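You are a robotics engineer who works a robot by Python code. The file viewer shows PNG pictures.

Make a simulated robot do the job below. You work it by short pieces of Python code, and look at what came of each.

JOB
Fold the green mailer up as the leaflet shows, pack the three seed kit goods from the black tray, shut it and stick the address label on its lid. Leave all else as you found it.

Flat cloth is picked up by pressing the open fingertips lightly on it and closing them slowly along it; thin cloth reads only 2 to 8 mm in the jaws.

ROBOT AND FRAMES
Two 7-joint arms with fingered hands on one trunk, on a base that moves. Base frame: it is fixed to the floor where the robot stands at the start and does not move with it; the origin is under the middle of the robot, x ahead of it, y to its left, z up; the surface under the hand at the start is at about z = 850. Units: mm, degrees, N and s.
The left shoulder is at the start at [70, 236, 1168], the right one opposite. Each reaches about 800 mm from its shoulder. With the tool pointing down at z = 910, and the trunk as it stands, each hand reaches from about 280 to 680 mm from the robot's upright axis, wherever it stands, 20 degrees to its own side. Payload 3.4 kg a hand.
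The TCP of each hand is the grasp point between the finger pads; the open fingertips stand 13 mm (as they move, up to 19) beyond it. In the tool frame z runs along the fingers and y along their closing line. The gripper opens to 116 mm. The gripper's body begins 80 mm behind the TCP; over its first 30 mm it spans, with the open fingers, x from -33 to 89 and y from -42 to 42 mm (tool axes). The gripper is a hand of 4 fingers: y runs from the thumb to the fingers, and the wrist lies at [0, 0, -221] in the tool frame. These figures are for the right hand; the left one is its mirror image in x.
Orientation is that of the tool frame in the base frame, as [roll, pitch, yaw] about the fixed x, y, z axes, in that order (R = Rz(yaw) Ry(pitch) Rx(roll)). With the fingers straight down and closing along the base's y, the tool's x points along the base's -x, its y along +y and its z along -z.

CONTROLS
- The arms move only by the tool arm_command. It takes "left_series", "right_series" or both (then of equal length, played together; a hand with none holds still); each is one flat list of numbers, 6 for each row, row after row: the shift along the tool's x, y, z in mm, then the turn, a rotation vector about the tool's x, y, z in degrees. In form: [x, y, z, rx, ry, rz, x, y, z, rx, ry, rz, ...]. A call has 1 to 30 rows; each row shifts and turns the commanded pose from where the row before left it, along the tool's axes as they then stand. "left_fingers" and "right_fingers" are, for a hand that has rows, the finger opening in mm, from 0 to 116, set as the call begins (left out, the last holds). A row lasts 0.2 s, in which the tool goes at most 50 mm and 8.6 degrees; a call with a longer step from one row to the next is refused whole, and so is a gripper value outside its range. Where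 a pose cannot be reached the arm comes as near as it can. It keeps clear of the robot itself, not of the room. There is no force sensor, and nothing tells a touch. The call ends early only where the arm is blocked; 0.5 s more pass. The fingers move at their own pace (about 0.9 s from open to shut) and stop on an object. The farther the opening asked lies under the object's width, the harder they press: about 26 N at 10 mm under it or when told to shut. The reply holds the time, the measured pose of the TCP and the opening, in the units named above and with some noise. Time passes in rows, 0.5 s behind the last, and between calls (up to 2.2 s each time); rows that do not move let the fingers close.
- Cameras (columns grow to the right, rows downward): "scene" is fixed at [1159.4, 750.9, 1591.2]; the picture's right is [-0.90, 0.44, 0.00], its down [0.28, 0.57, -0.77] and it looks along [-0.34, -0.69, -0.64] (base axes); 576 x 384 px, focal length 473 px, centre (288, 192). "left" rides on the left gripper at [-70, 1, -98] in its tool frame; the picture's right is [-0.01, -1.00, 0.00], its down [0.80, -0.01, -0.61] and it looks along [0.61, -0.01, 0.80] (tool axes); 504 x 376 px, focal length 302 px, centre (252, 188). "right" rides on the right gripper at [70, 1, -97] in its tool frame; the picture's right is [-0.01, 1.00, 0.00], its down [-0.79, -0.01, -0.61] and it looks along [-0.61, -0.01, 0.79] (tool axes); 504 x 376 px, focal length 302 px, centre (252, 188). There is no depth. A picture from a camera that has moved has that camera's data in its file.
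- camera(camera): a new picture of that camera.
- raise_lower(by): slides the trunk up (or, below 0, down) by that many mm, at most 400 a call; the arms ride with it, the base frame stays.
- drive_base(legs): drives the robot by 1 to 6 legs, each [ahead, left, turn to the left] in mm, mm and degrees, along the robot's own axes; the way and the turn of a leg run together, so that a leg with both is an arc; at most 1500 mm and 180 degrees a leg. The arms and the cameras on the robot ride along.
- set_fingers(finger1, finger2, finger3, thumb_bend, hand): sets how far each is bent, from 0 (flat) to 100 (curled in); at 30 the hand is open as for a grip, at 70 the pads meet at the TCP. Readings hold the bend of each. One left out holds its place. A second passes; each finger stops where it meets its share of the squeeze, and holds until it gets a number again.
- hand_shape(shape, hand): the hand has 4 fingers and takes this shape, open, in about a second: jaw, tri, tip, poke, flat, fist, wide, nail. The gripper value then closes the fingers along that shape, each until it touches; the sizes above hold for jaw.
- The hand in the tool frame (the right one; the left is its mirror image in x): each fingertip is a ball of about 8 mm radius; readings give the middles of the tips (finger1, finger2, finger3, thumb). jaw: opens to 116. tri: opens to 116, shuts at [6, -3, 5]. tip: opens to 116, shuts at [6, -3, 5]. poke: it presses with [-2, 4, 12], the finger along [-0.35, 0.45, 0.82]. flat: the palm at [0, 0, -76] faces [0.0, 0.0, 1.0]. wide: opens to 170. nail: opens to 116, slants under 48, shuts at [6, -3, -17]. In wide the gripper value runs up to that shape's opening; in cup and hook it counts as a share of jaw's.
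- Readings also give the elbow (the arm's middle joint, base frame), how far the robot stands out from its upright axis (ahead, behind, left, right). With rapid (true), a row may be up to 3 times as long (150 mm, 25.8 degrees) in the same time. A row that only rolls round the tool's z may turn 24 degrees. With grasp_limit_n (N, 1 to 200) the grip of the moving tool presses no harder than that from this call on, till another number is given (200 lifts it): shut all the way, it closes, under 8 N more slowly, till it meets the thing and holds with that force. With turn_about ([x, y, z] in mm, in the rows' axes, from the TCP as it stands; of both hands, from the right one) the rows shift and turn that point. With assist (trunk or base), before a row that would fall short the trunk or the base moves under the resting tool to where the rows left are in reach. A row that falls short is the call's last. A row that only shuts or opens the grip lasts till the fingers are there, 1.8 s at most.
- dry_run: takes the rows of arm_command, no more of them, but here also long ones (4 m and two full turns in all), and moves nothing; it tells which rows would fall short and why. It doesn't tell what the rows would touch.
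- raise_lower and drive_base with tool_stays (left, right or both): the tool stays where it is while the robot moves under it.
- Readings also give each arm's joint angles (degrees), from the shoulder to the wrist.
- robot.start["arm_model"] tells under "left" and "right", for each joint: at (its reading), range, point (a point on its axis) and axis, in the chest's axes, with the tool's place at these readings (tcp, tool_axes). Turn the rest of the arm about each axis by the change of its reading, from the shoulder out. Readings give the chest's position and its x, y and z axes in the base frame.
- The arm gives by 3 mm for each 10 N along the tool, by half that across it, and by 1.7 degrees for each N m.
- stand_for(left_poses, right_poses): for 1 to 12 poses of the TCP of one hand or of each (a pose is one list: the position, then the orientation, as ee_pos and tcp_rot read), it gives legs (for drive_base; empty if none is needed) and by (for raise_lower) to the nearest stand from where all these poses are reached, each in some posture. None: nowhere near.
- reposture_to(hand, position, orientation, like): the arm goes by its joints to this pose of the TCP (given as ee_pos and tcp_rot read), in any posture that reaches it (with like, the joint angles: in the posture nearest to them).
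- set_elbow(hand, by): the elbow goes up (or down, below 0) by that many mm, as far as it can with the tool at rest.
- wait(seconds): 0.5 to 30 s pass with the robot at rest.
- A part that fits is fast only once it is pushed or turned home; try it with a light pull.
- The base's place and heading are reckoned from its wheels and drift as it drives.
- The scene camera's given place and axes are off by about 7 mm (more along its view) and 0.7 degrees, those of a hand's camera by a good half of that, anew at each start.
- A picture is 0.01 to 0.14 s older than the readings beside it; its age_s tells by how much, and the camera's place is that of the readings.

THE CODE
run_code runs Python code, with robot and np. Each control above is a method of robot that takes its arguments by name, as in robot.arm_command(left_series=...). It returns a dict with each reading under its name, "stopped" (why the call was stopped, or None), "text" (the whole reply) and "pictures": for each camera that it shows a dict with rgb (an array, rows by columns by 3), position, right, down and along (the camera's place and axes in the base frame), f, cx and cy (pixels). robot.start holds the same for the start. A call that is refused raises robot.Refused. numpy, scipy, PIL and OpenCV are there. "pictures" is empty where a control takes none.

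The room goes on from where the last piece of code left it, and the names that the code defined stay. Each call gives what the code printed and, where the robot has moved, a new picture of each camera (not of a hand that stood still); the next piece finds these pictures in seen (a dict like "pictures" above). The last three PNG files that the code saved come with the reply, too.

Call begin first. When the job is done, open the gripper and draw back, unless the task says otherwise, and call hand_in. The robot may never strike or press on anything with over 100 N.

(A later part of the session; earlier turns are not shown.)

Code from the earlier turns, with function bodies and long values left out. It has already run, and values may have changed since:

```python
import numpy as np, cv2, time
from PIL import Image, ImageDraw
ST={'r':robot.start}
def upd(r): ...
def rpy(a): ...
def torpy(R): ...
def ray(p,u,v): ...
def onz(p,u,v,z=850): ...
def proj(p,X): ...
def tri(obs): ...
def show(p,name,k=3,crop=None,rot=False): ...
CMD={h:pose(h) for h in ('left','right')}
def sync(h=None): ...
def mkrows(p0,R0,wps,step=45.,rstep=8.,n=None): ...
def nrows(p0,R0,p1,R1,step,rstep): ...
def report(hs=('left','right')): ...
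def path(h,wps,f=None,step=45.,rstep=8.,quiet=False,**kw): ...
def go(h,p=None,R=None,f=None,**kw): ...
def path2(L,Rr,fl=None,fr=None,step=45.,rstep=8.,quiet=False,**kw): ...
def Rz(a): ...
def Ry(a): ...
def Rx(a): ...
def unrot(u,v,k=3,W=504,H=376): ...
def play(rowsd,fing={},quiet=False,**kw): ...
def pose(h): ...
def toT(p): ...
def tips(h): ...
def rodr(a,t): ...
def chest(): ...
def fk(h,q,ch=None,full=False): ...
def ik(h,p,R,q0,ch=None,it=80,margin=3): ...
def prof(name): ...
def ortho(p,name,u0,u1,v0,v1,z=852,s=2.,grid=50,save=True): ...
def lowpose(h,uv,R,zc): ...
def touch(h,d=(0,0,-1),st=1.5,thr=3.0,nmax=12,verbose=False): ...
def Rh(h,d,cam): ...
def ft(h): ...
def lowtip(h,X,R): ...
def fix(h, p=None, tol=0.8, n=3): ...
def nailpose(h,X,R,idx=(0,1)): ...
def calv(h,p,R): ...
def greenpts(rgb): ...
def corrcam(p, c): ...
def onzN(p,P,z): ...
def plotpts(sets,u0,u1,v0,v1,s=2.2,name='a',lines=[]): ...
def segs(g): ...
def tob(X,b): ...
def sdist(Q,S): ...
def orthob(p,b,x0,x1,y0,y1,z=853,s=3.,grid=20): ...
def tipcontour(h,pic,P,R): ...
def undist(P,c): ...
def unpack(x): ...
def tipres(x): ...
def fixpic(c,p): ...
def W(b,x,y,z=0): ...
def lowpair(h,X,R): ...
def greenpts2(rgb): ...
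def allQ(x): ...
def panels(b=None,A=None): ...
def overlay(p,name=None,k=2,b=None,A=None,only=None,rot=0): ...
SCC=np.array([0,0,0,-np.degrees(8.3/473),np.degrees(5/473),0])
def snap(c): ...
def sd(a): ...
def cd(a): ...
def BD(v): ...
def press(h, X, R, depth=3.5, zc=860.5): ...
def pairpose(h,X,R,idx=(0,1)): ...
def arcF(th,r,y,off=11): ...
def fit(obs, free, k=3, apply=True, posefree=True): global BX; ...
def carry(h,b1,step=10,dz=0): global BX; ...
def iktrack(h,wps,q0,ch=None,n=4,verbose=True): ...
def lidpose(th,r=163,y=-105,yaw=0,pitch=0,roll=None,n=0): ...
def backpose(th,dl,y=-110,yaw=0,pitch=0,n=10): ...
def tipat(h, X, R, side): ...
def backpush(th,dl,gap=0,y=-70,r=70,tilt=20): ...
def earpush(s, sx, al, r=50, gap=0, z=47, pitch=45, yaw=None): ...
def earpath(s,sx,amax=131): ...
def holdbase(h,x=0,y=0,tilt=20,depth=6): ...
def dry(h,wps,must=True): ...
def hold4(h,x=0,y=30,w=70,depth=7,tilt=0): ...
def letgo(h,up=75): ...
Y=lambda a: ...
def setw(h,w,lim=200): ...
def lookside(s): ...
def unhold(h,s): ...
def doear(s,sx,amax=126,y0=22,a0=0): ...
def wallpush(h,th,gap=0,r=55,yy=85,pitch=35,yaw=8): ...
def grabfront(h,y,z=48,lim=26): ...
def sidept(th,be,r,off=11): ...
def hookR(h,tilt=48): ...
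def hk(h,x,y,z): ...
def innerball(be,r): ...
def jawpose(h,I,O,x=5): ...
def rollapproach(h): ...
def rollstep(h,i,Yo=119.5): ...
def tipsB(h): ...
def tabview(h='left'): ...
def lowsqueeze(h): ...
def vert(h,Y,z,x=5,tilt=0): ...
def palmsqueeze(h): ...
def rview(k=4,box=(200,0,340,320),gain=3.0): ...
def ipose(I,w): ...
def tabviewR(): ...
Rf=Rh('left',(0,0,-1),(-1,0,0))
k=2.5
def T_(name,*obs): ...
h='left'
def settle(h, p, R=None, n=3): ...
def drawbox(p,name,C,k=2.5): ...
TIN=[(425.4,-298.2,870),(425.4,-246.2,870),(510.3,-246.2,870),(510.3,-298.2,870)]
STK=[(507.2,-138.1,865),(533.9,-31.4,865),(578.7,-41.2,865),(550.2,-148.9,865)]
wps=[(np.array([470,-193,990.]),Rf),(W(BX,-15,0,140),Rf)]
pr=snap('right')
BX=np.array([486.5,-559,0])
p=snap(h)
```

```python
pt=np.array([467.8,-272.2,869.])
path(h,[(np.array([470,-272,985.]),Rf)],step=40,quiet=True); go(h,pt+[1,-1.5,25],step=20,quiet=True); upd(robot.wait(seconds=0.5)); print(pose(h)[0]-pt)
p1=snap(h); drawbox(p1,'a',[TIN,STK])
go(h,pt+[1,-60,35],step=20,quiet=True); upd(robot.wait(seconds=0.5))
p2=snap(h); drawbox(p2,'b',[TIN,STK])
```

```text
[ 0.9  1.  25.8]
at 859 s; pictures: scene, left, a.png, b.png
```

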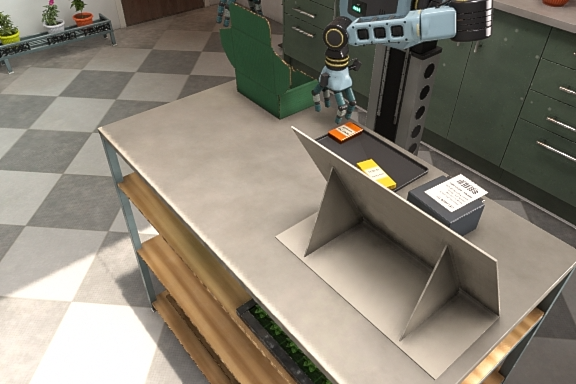

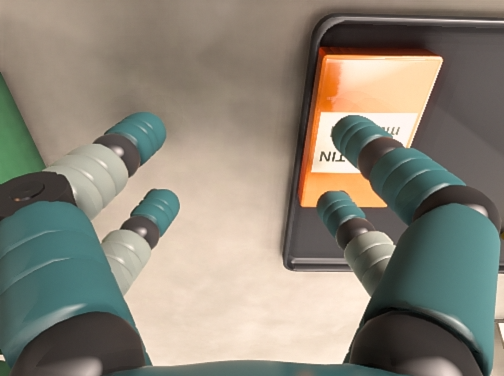

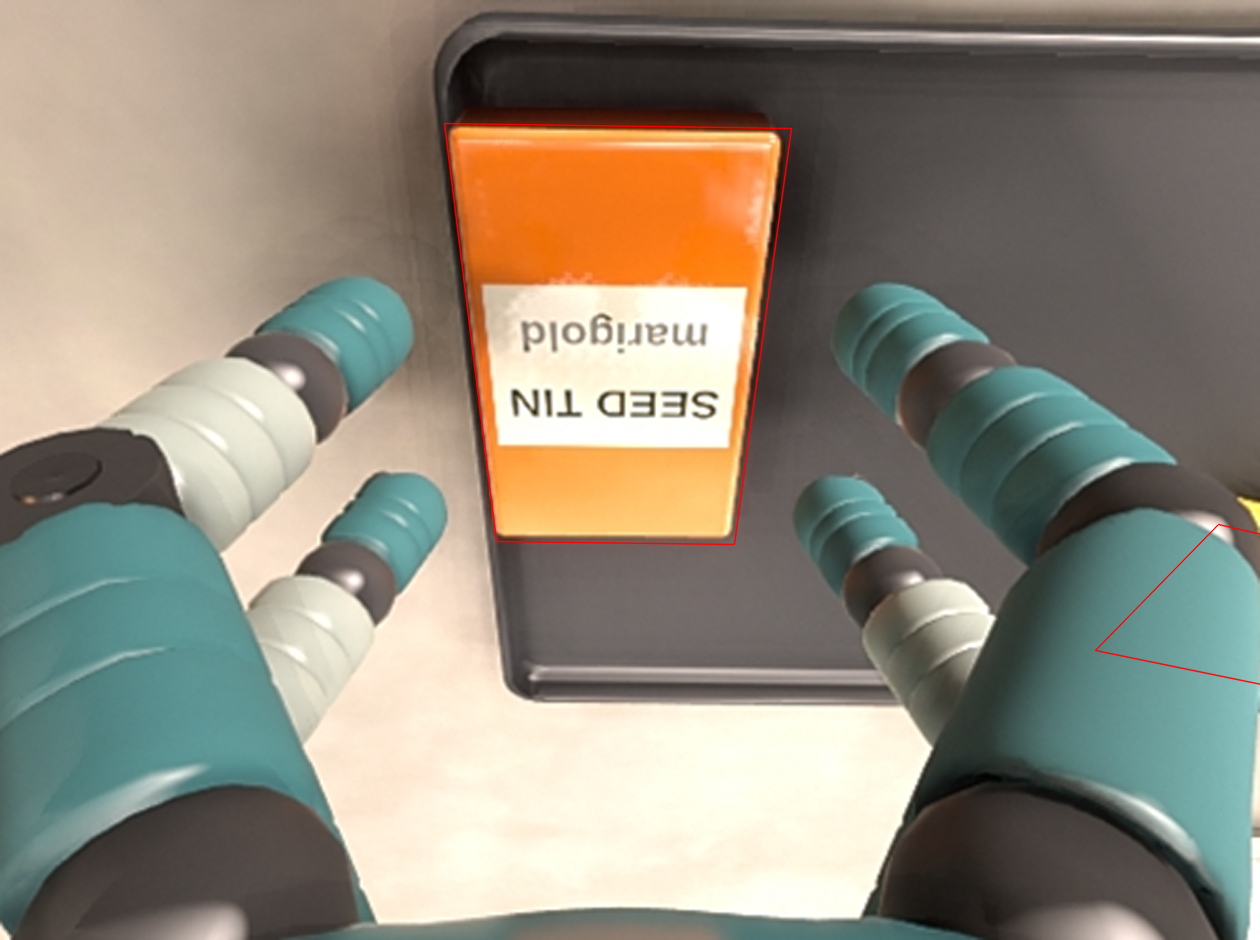

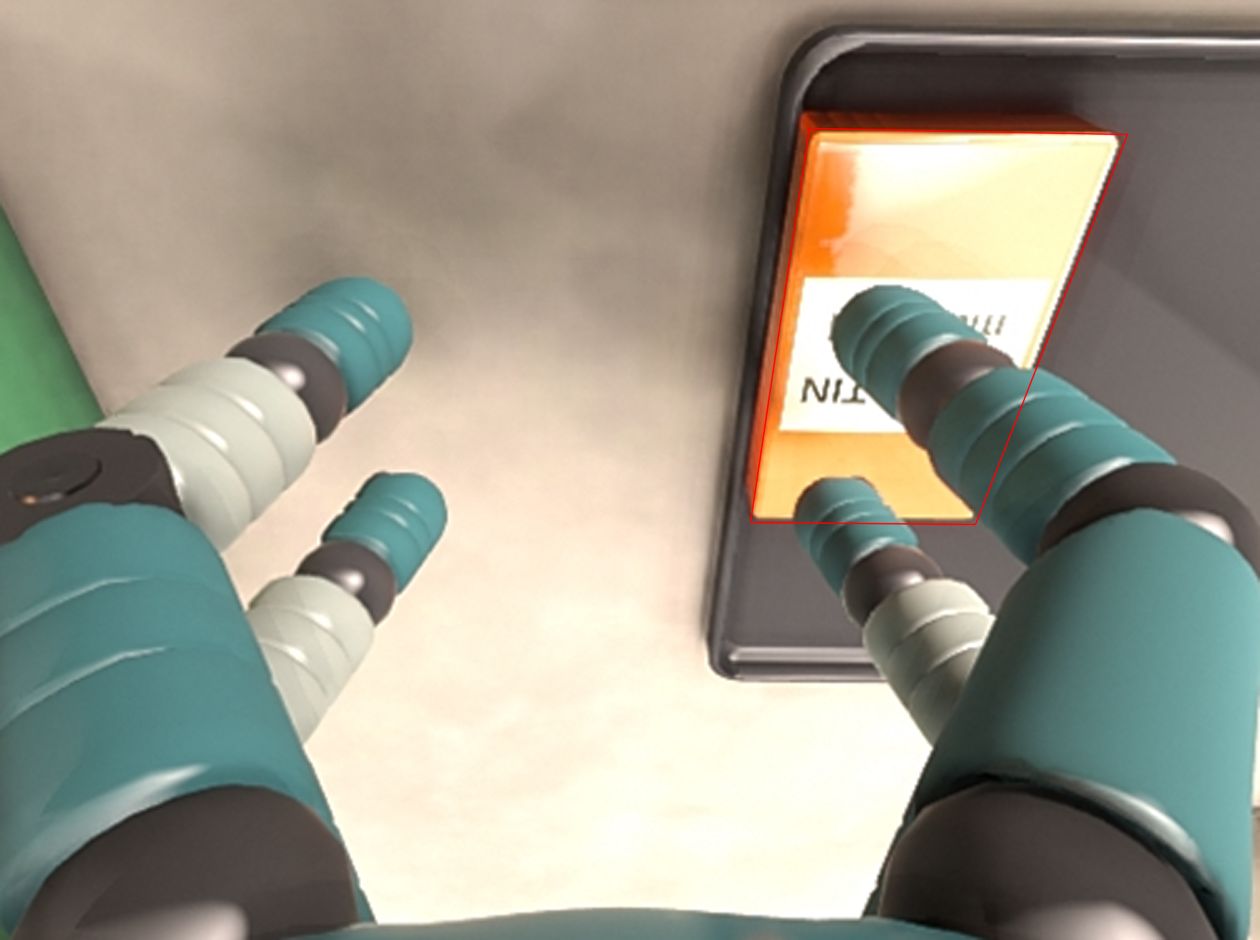

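```python
T_('tin nr',(p1,449,132),(p2,811,135)); T_('tin nl',(p1,782,136),(p2,1121,140)); T_('tin fr',(p1,497,537),(p2,753,518)); T_('tin fl',(p1,732,538),(p2,974,519))
for z in (856,858,860,862,864):
    print(z,[onz(p,u/k,v/k,z)[:2].round(1) for p,u,v in [(p1,437,100),(p1,502,660),(p2,780,100),(p2,709,640)]])
print(onz(p2,803/k,112/k,853),onz(p2,1078/k,116/k,853),onz(p1,765/k,112/k,853))
```

```text
tin nr [ 426.5 -297.8  869.8] [0.4, 0.5]
tin nl [ 426.  -247.7  871.3] [0.1, 0.2]
tin fr [ 508.8 -297.9  870.2] [0.0, 0.1]
tin fl [ 508.5 -247.   869.9] [0.1, 0.0]
856 [array([ 425.1, -302.2]), array([ 568. , -303.9]), array([ 423.9, -301. ]), array([ 568.1, -302.1])]
858 [array([ 424.7, -301.7]), array([ 565.5, -303.4]), array([ 423.5, -301.4]), array([ 565.7, -302.4])]
860 [array([ 424.3, -301.3]), array([ 563. , -302.9]), array([ 423.1, -301.8]), array([ 563.4, -302.8])]
862 [array([ 423.9, -300.8]), array([ 560.5, -302.4]), array([ 422.8, -302.1]), array([ 561. , -303.1])]
864 [array([ 423.5, -300.3]), array([ 558. , -301.9]), array([ 422.4, -302.5]), array([ 558.6, -303.5])]
[ 426.4 -296.   853. ] [ 426.3 -245.9  853. ] [ 426.7 -247.6  853. ]
at 859 s; pictures: none, as the robot has not moved
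```

```python
def tipz(h,n=3):
    z=[]
    for i in range(n): upd(robot.wait(seconds=0.5)); z.append(tips(h))
    return np.mean(z,0)
go(h,pt+[1,-2,30],step=20,quiet=True); go(h,pt+[1,-2,9],step=8,quiet=True); t=tipz(h); print(t.round(1))
dz=869.3-t[:2,2].mean(); go(h,CMD[h][0]+[0,0,dz],step=3,quiet=True); t=tipz(h,2); print(dz,t.round(1))
go(h,CMD[h][0]+[0,15,0],step=2.5,quiet=True); print(tips(h).round(1))
drawbox(snap(h),'a',[TIN,STK,[(423.5,-301.5,860),(563,-302.8,860)]])
```

```text
[[ 451.3 -313.1  873.1]
 [ 488.6 -312.3  872.8]
 [ 488.4 -233.4  872.8]
 [ 450.4 -233.4  873.1]]
-3.631335142371654 [[ 450.9 -312.6  869.8]
 [ 488.2 -311.8  869.5]
 [ 488.  -232.9  869.6]
 [ 450.  -232.9  869.9]]
[[ 451.2 -299.4  869.6]
 [ 489.7 -297.9  870.5]
 [ 489.2 -218.7  869.3]
 [ 451.2 -218.7  869.7]]
at 867 s; pictures: scene, left, a.png
```

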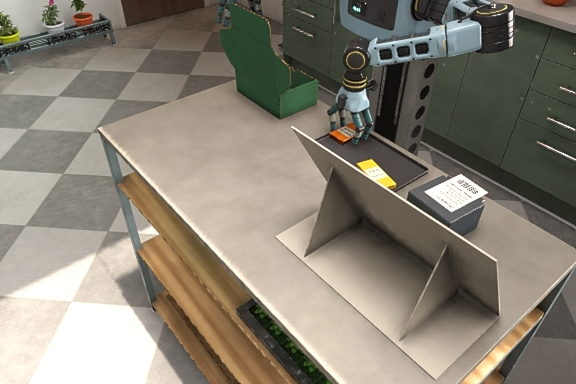

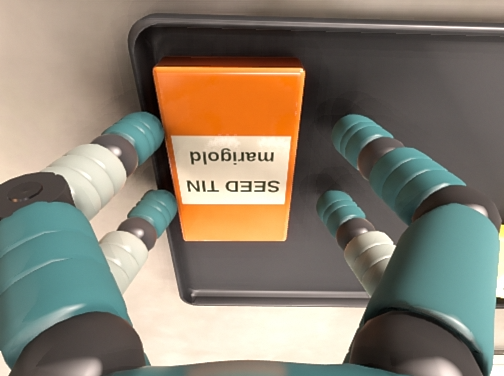

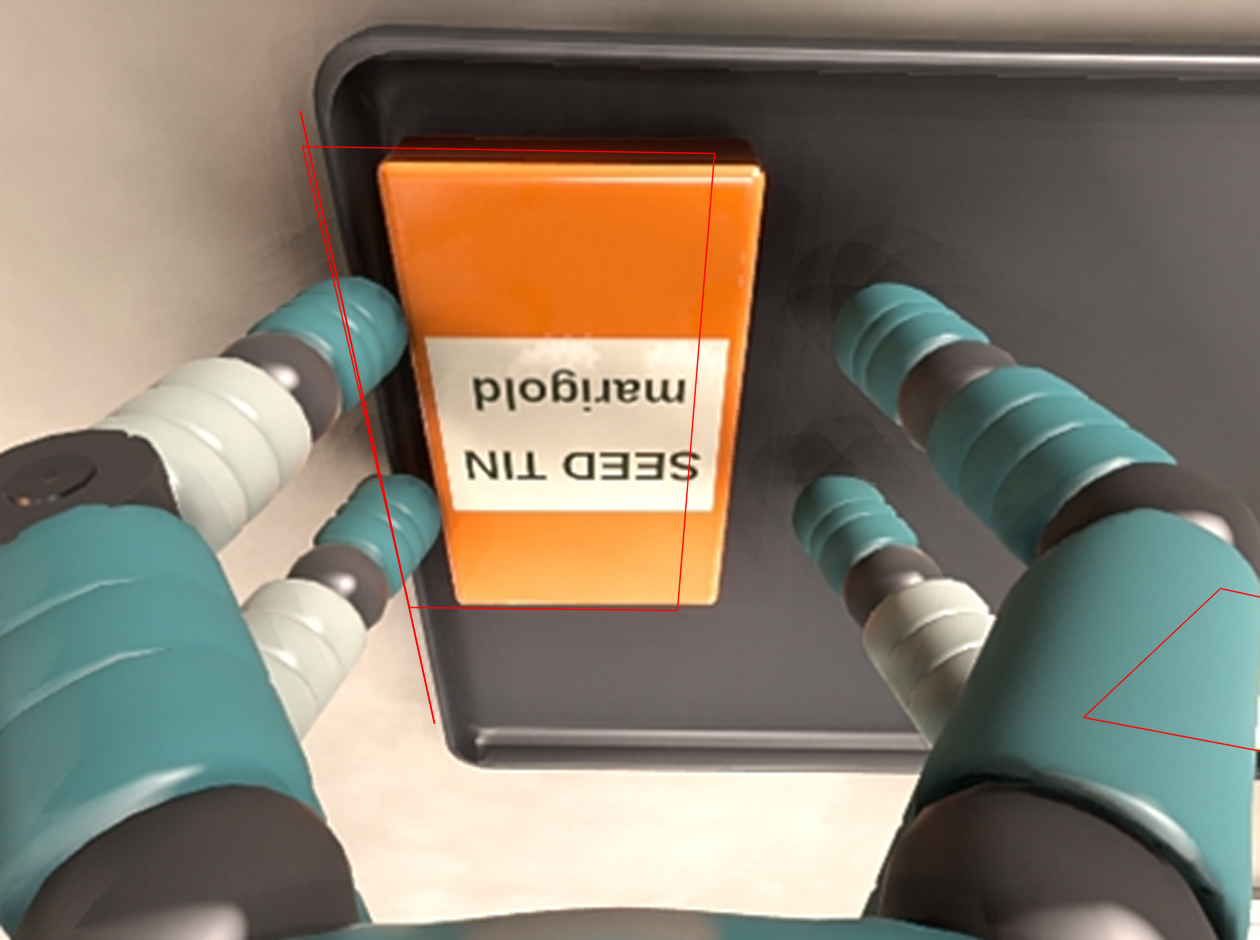

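```python
go(h,CMD[h][0]+[0,24,0],step=3,quiet=True); go(h,CMD[h][0]+[0,-6,0],step=3,quiet=True); go(h,CMD[h][0]+[0,0,-6.5],step=3,quiet=True); print(tipz(h,2).round(1))
drawbox(snap(h),'a',[TIN,STK,[(423.5,-301.5,860),(563,-302.8,860)]])
go(h,f=38,grasp_limit_n=14,quiet=True); upd(robot.wait(seconds=0.8)); print(ST['r']['left_gripper_width']); print(tips(h)); zg=CMD[h][0][2]; print(zg)
go(h,CMD[h][0]+[0,0,30],step=8,quiet=True); print(ST['r']['left_gripper_width'])
show(snap(h),'b',2)
```

```text
[[ 450.7 -279.   863.4]
 [ 488.2 -279.6  865.1]
 [ 488.4 -200.1  863.8]
 [ 450.4 -200.1  864.2]]
49.8
[[ 450.2 -273.   865.2]
 [ 488.1 -274.3  865.3]
 [ 487.7 -209.6  864.4]
 [ 450.8 -207.2  864. ]]
867.8686648576285
47.8
at 876 s; pictures: scene, left, a.png, b.png
```

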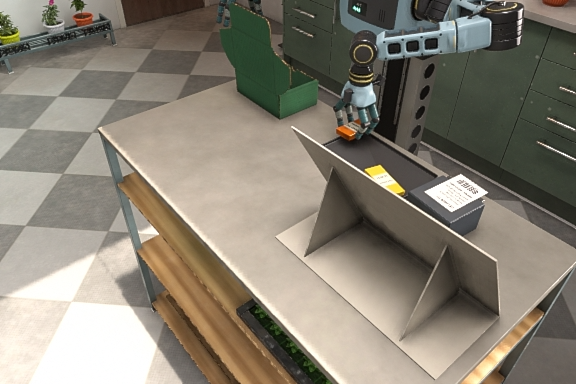

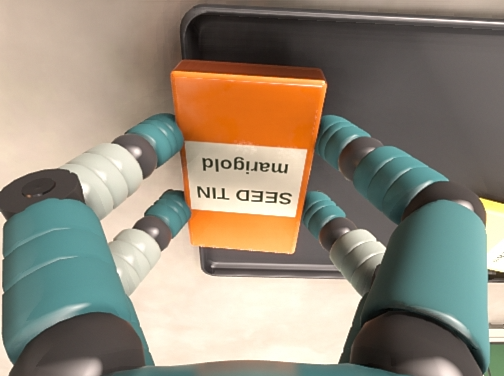

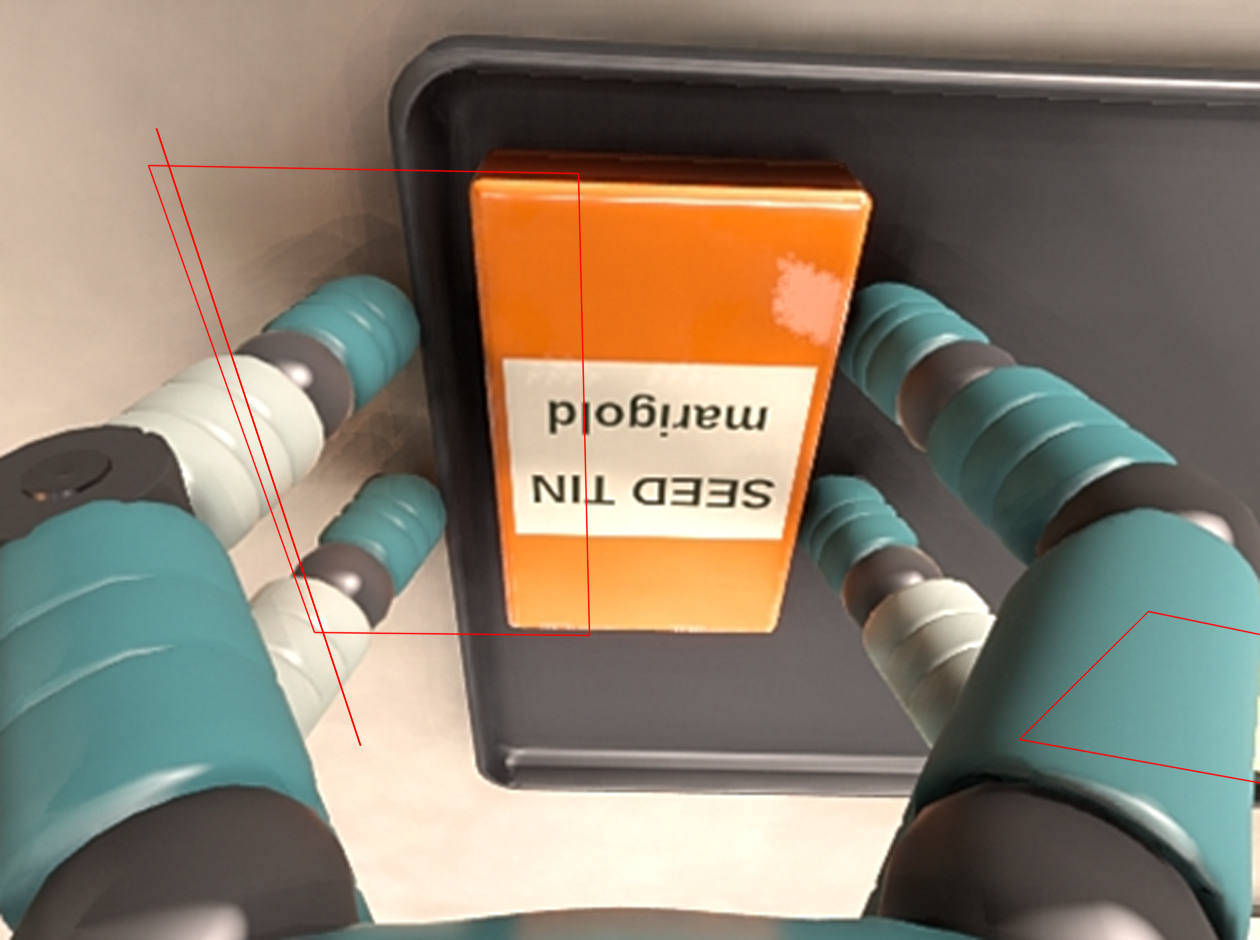

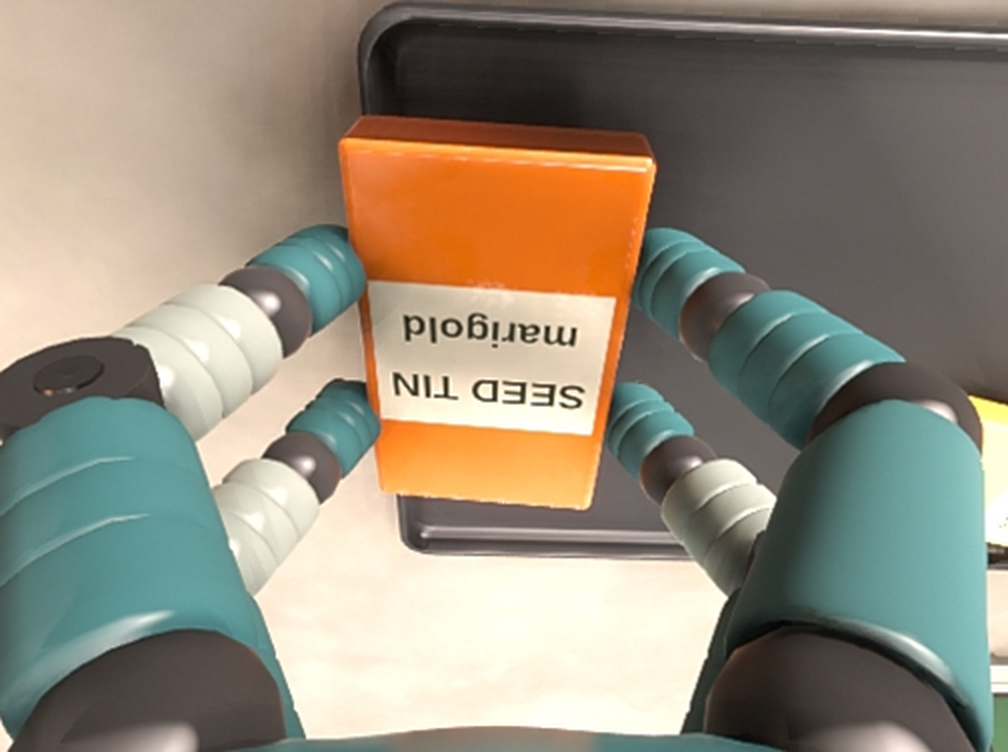

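```python
go(h,np.array([469,-200,zg+14]),step=8,quiet=True); go(h,np.array([469,-200,zg+1.5]),step=4,quiet=True); setw(h,62)
go(h,np.array([469,-200,866.5]),step=3,quiet=True); print(tipz(h,2).round(1))
show(snap(h),'a',2)
go(h,f=38,grasp_limit_n=14,quiet=True); upd(robot.wait(seconds=0.8)); print(ST['r']['left_gripper_width']); print(tips(h)); zg=pose(h)[0][2]; print(zg)
go(h,CMD[h][0]+[0,0,30],step=8,quiet=True); print(ST['r']['left_gripper_width'])
show(snap(h),'b',2)
```

```text
[[ 448.6 -238.   862.6]
 [ 486.8 -237.5  862.7]
 [ 486.2 -161.9  863. ]
 [ 448.2 -159.8  862.4]]
47.5
[[ 448.2 -230.9  862.4]
 [ 486.5 -231.9  864. ]
 [ 486.6 -168.3  862.2]
 [ 449.3 -168.   863.6]]
867.0999999999999
47.5
at 884 s; pictures: scene, left, a.png, b.png
```

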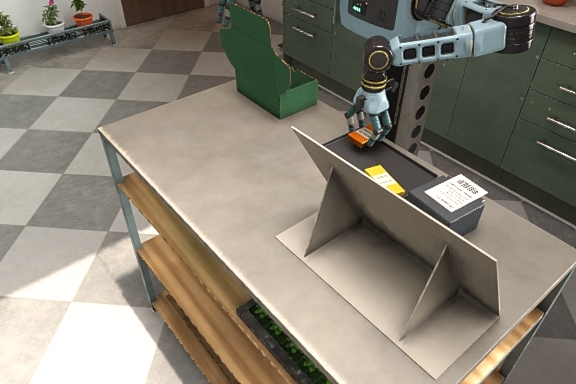

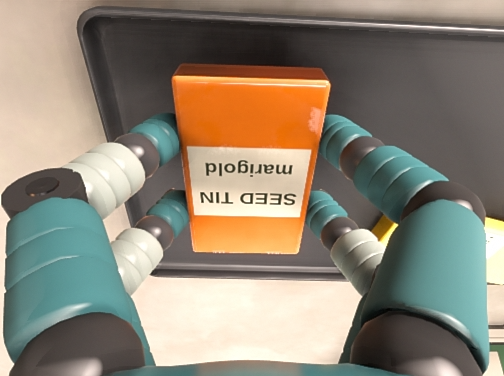

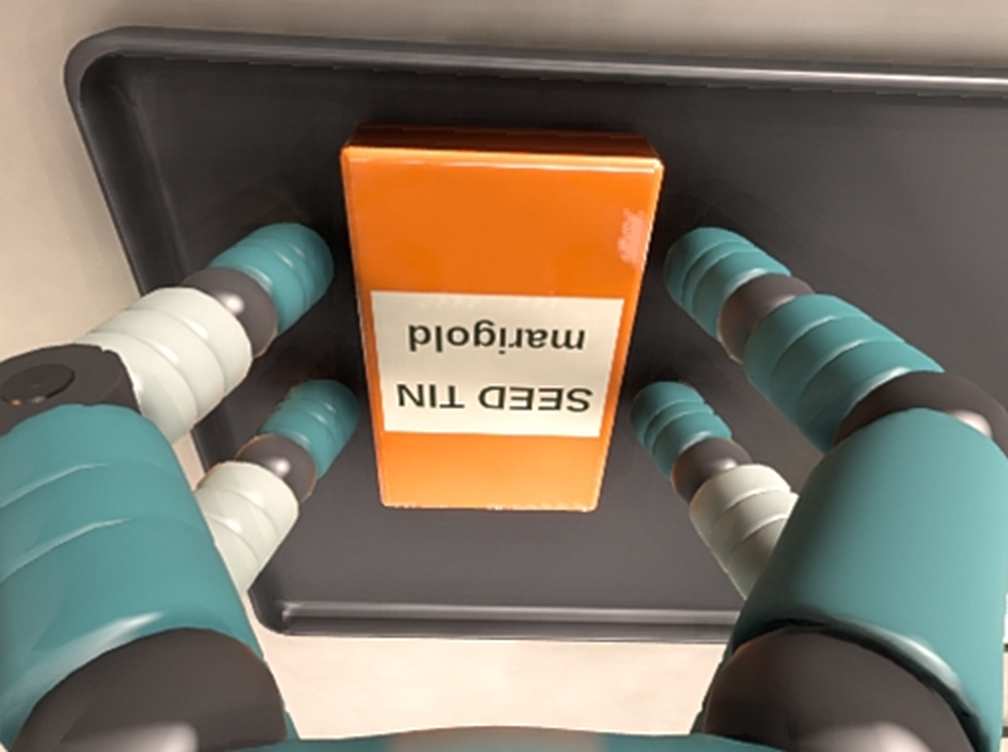

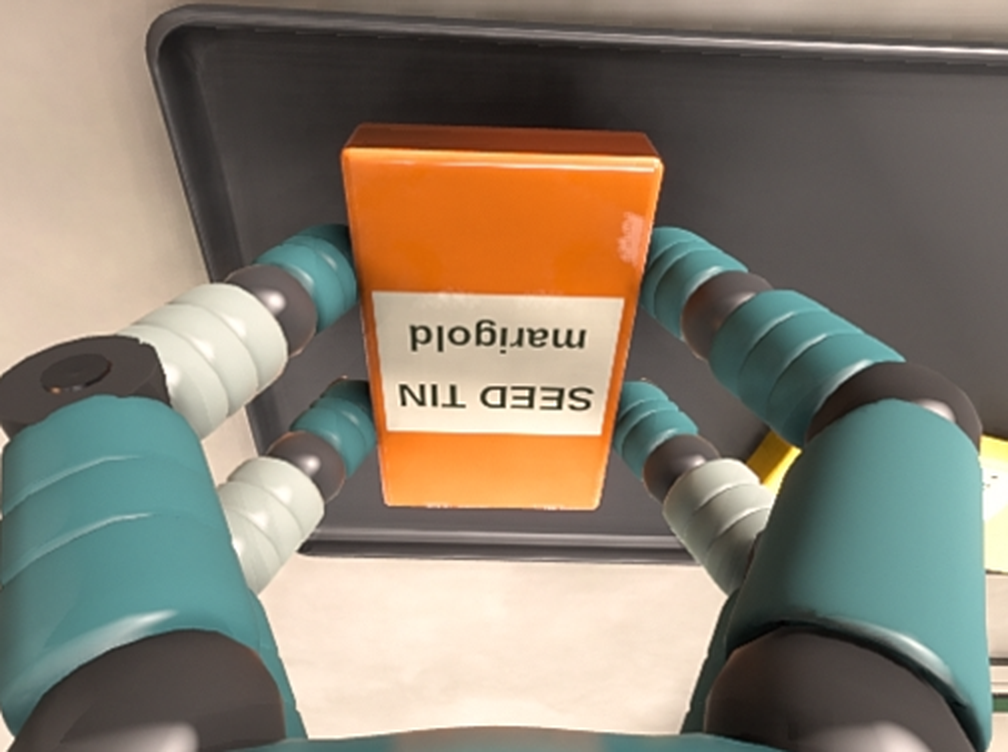

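```python
wps=[(np.array([470,-200,990.]),Rf),(W(BX,-5,25,140),Rf),(W(BX,4,25,110),Rf)]; dry(h,wps); path(h,wps,step=30,quiet=True)
go(h,W(BX,4,25,26),step=12,quiet=True); go(h,W(BX,4,25,17.5),step=3); upd(robot.wait(seconds=0.5)); print(tipsB(h))
show(snap(h),'a',2)
setw(h,57); go(h,W(BX,4,25,50),step=8,quiet=True); go(h,W(BX,-10,10,140),step=25,quiet=True)
p=snap(h); overlay(p,'b',2.5,only=['base','F','B','sL','sR','lid'])
```

```text
left: p=[ 491.7 -532.9  867.8] err=[1.2 1.1 0.3] rerr=[0.1 0.  0. ] w=47.5 q=[ 104.7    4.8 -114.8   85.5  -72.5   68.6  163.9]
[[-14.1  -5.2  12.9]
 [ 24.2  -6.2  14.4]
 [ 24.3  57.4  12.7]
 [-13.7  57.2  13.8]]
at 896 s; pictures: scene, left, a.png, b.png
```

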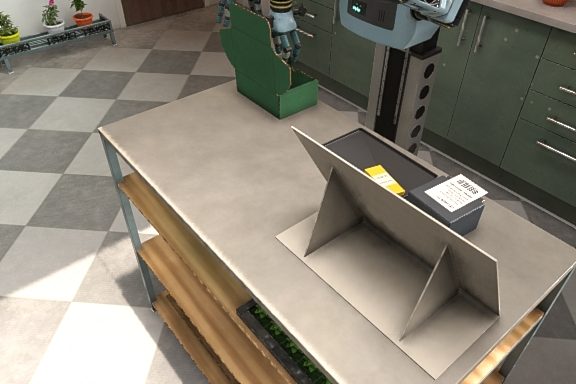

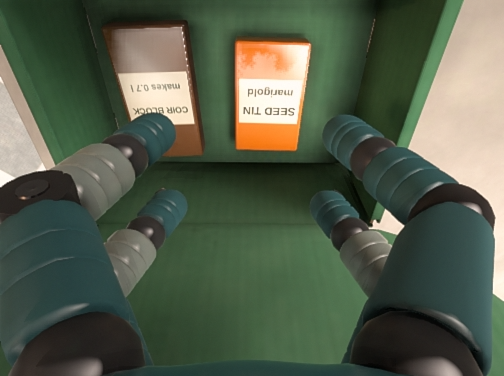

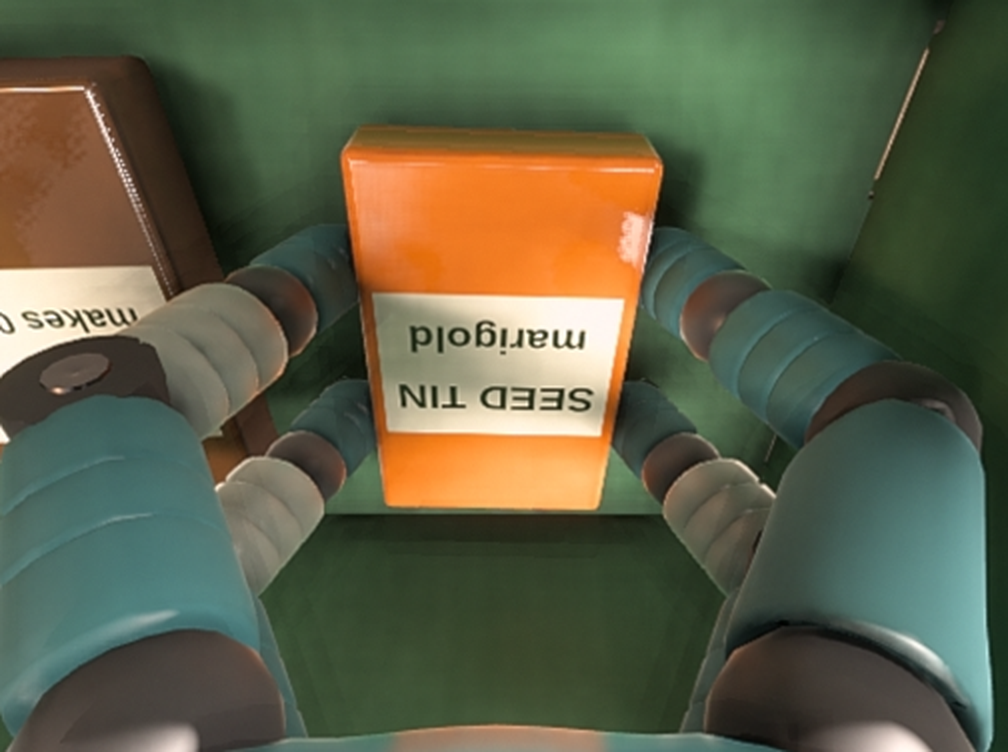

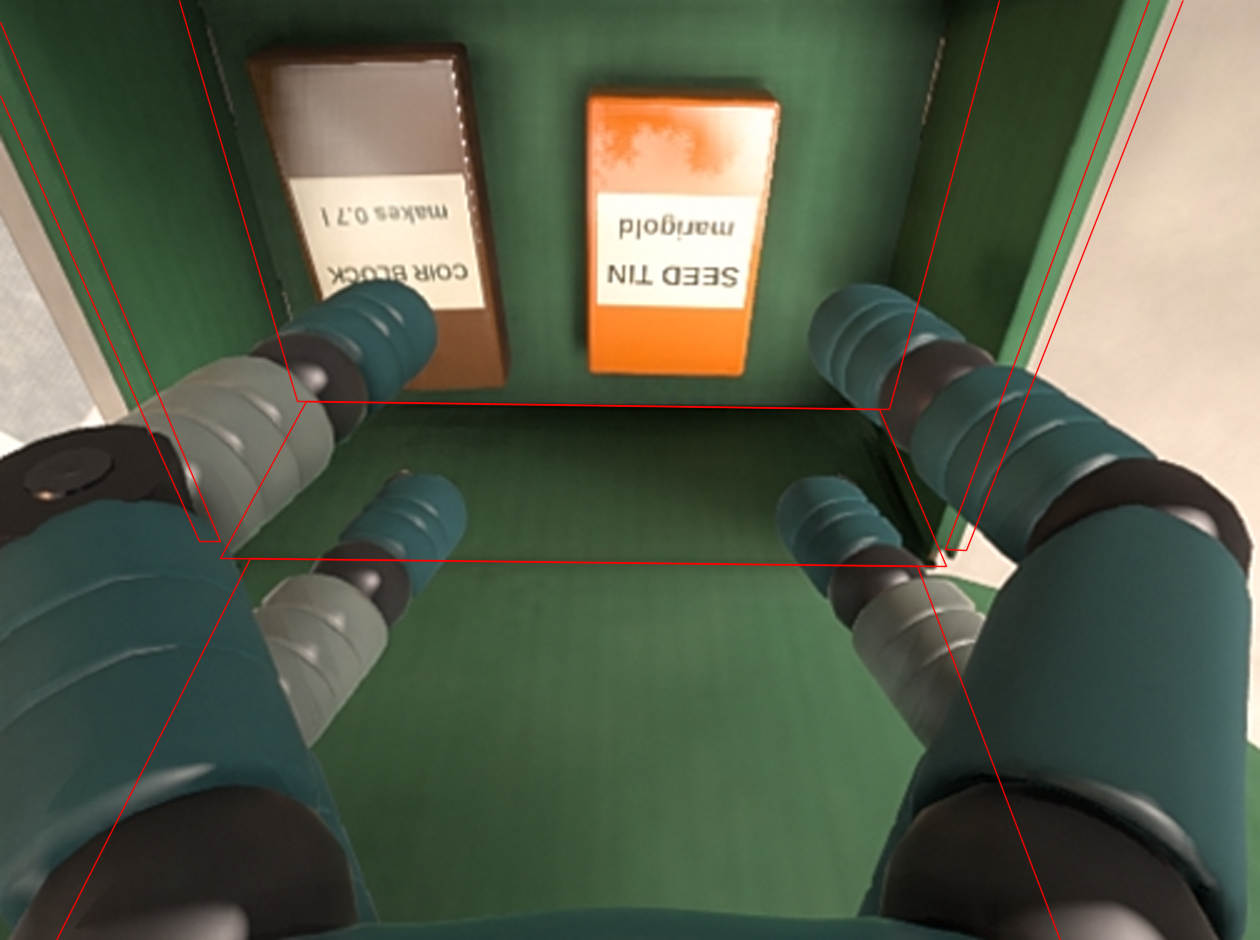

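```python
ps0=corrcam(fixpic('scene',robot.start['pictures']['scene']),SCC)
path(h,[(np.array([450,-130,1000.]),Rf)],step=40,quiet=True); setw(h,116)
pc=snap(h); ps=snap('scene')
a=ortho(ps0,'x',380,640,-350,200,z=860,s=2.5,save=False); b=ortho(ps,'x',380,640,-350,200,z=860,s=2.5,save=False)
Image.fromarray(np.vstack([a,b])).save('a.png')
ortho(pc,'b',390,620,-330,50,z=860,s=3.5,grid=20);
```

```text
at 901 s; pictures: scene, left, a.png, b.png
```

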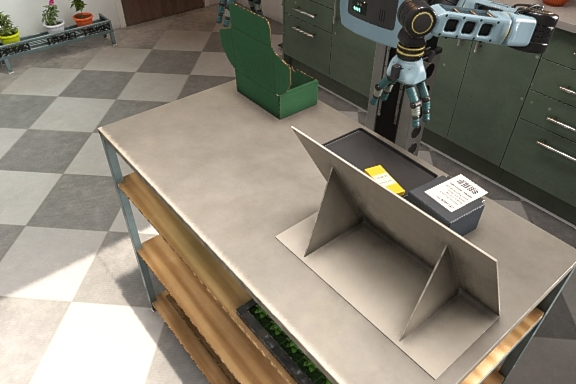

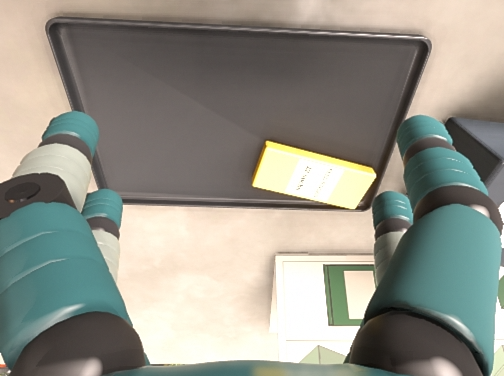

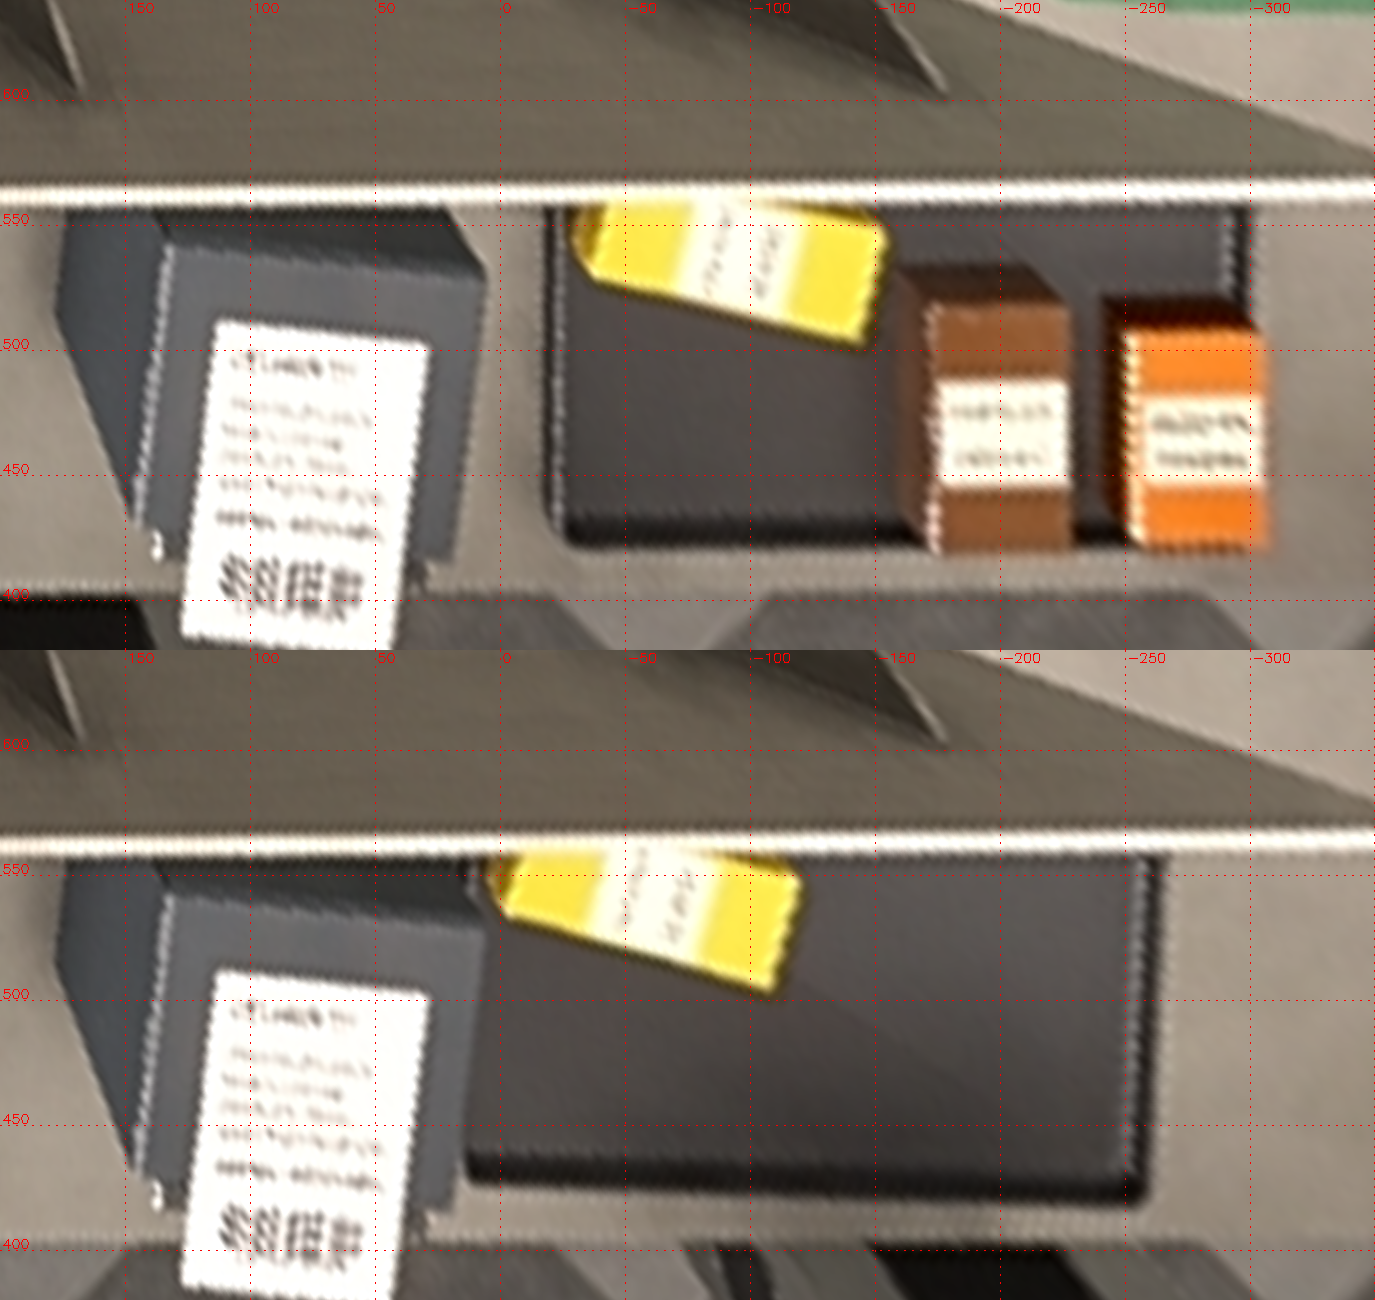

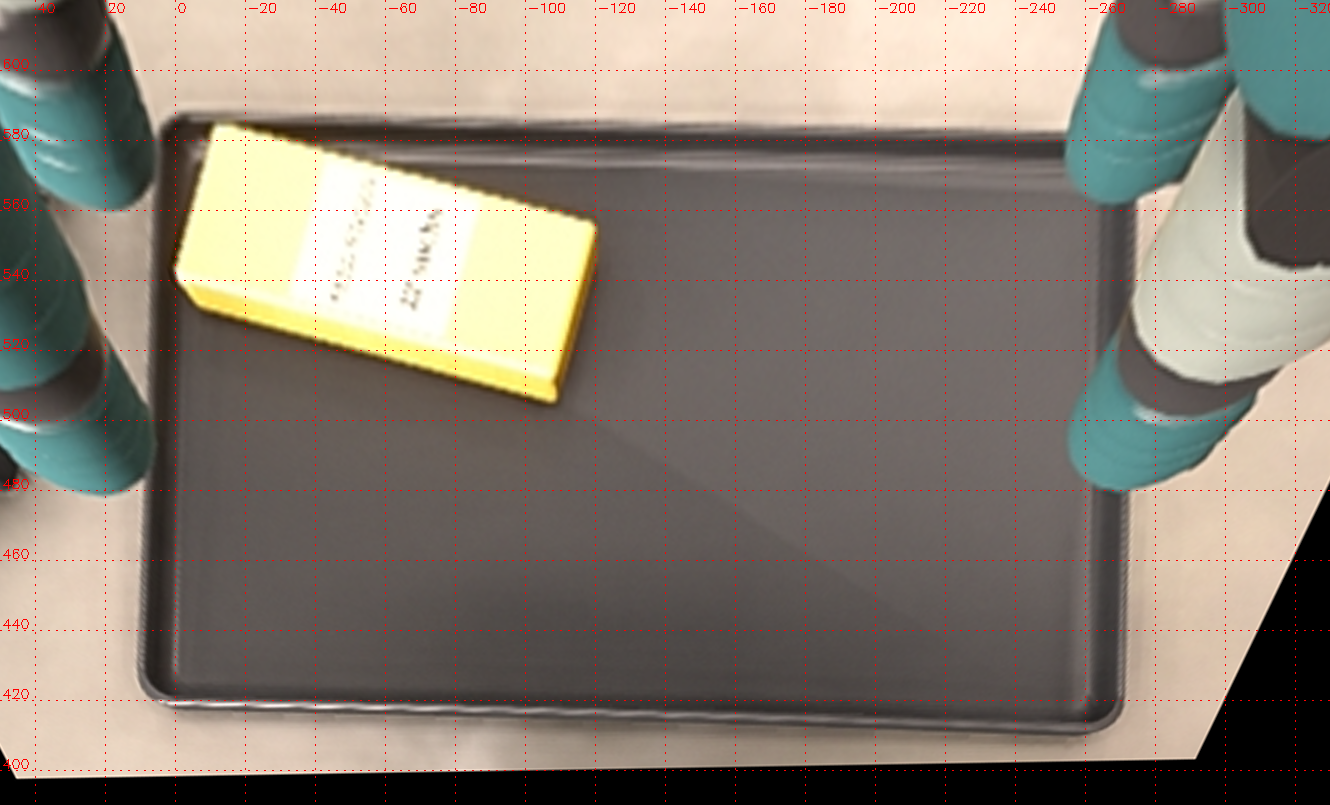

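```python
setw(h,20)
go(h,np.array([502,-232,900.]),Rf,step=30,quiet=True); go(h,np.array([502,-232,868.5]),step=8,quiet=True); print(tipz(h,2).round(1))
go(h,np.array([502,-276,868.5]),step=4,quiet=True); print(tipz(h,1).round(1))
go(h,np.array([502,-268,870]),step=4,quiet=True); go(h,np.array([480,-200,930]),quiet=True); go(h,np.array([450,-130,1000.]),quiet=True); setw(h,116)
pc=snap(h); ps=snap('scene')
b=ortho(ps,'x',380,640,-350,200,z=860,s=2.5,save=False)
Image.fromarray(np.vstack([a,b])).save('a.png')
ortho(pc,'b',390,620,-330,50,z=865,s=3.5,grid=20);
```

```text
[[ 482.6 -248.   863. ]
 [ 521.4 -247.5  863. ]
 [ 521.1 -211.9  863.2]
 [ 483.9 -211.6  862.8]]
[[ 481.6 -291.2  861.9]
 [ 519.5 -292.1  862.5]
 [ 519.6 -256.6  862.7]
 [ 482.4 -256.3  862.3]]
at 914 s; pictures: scene, left, a.png, b.png
```

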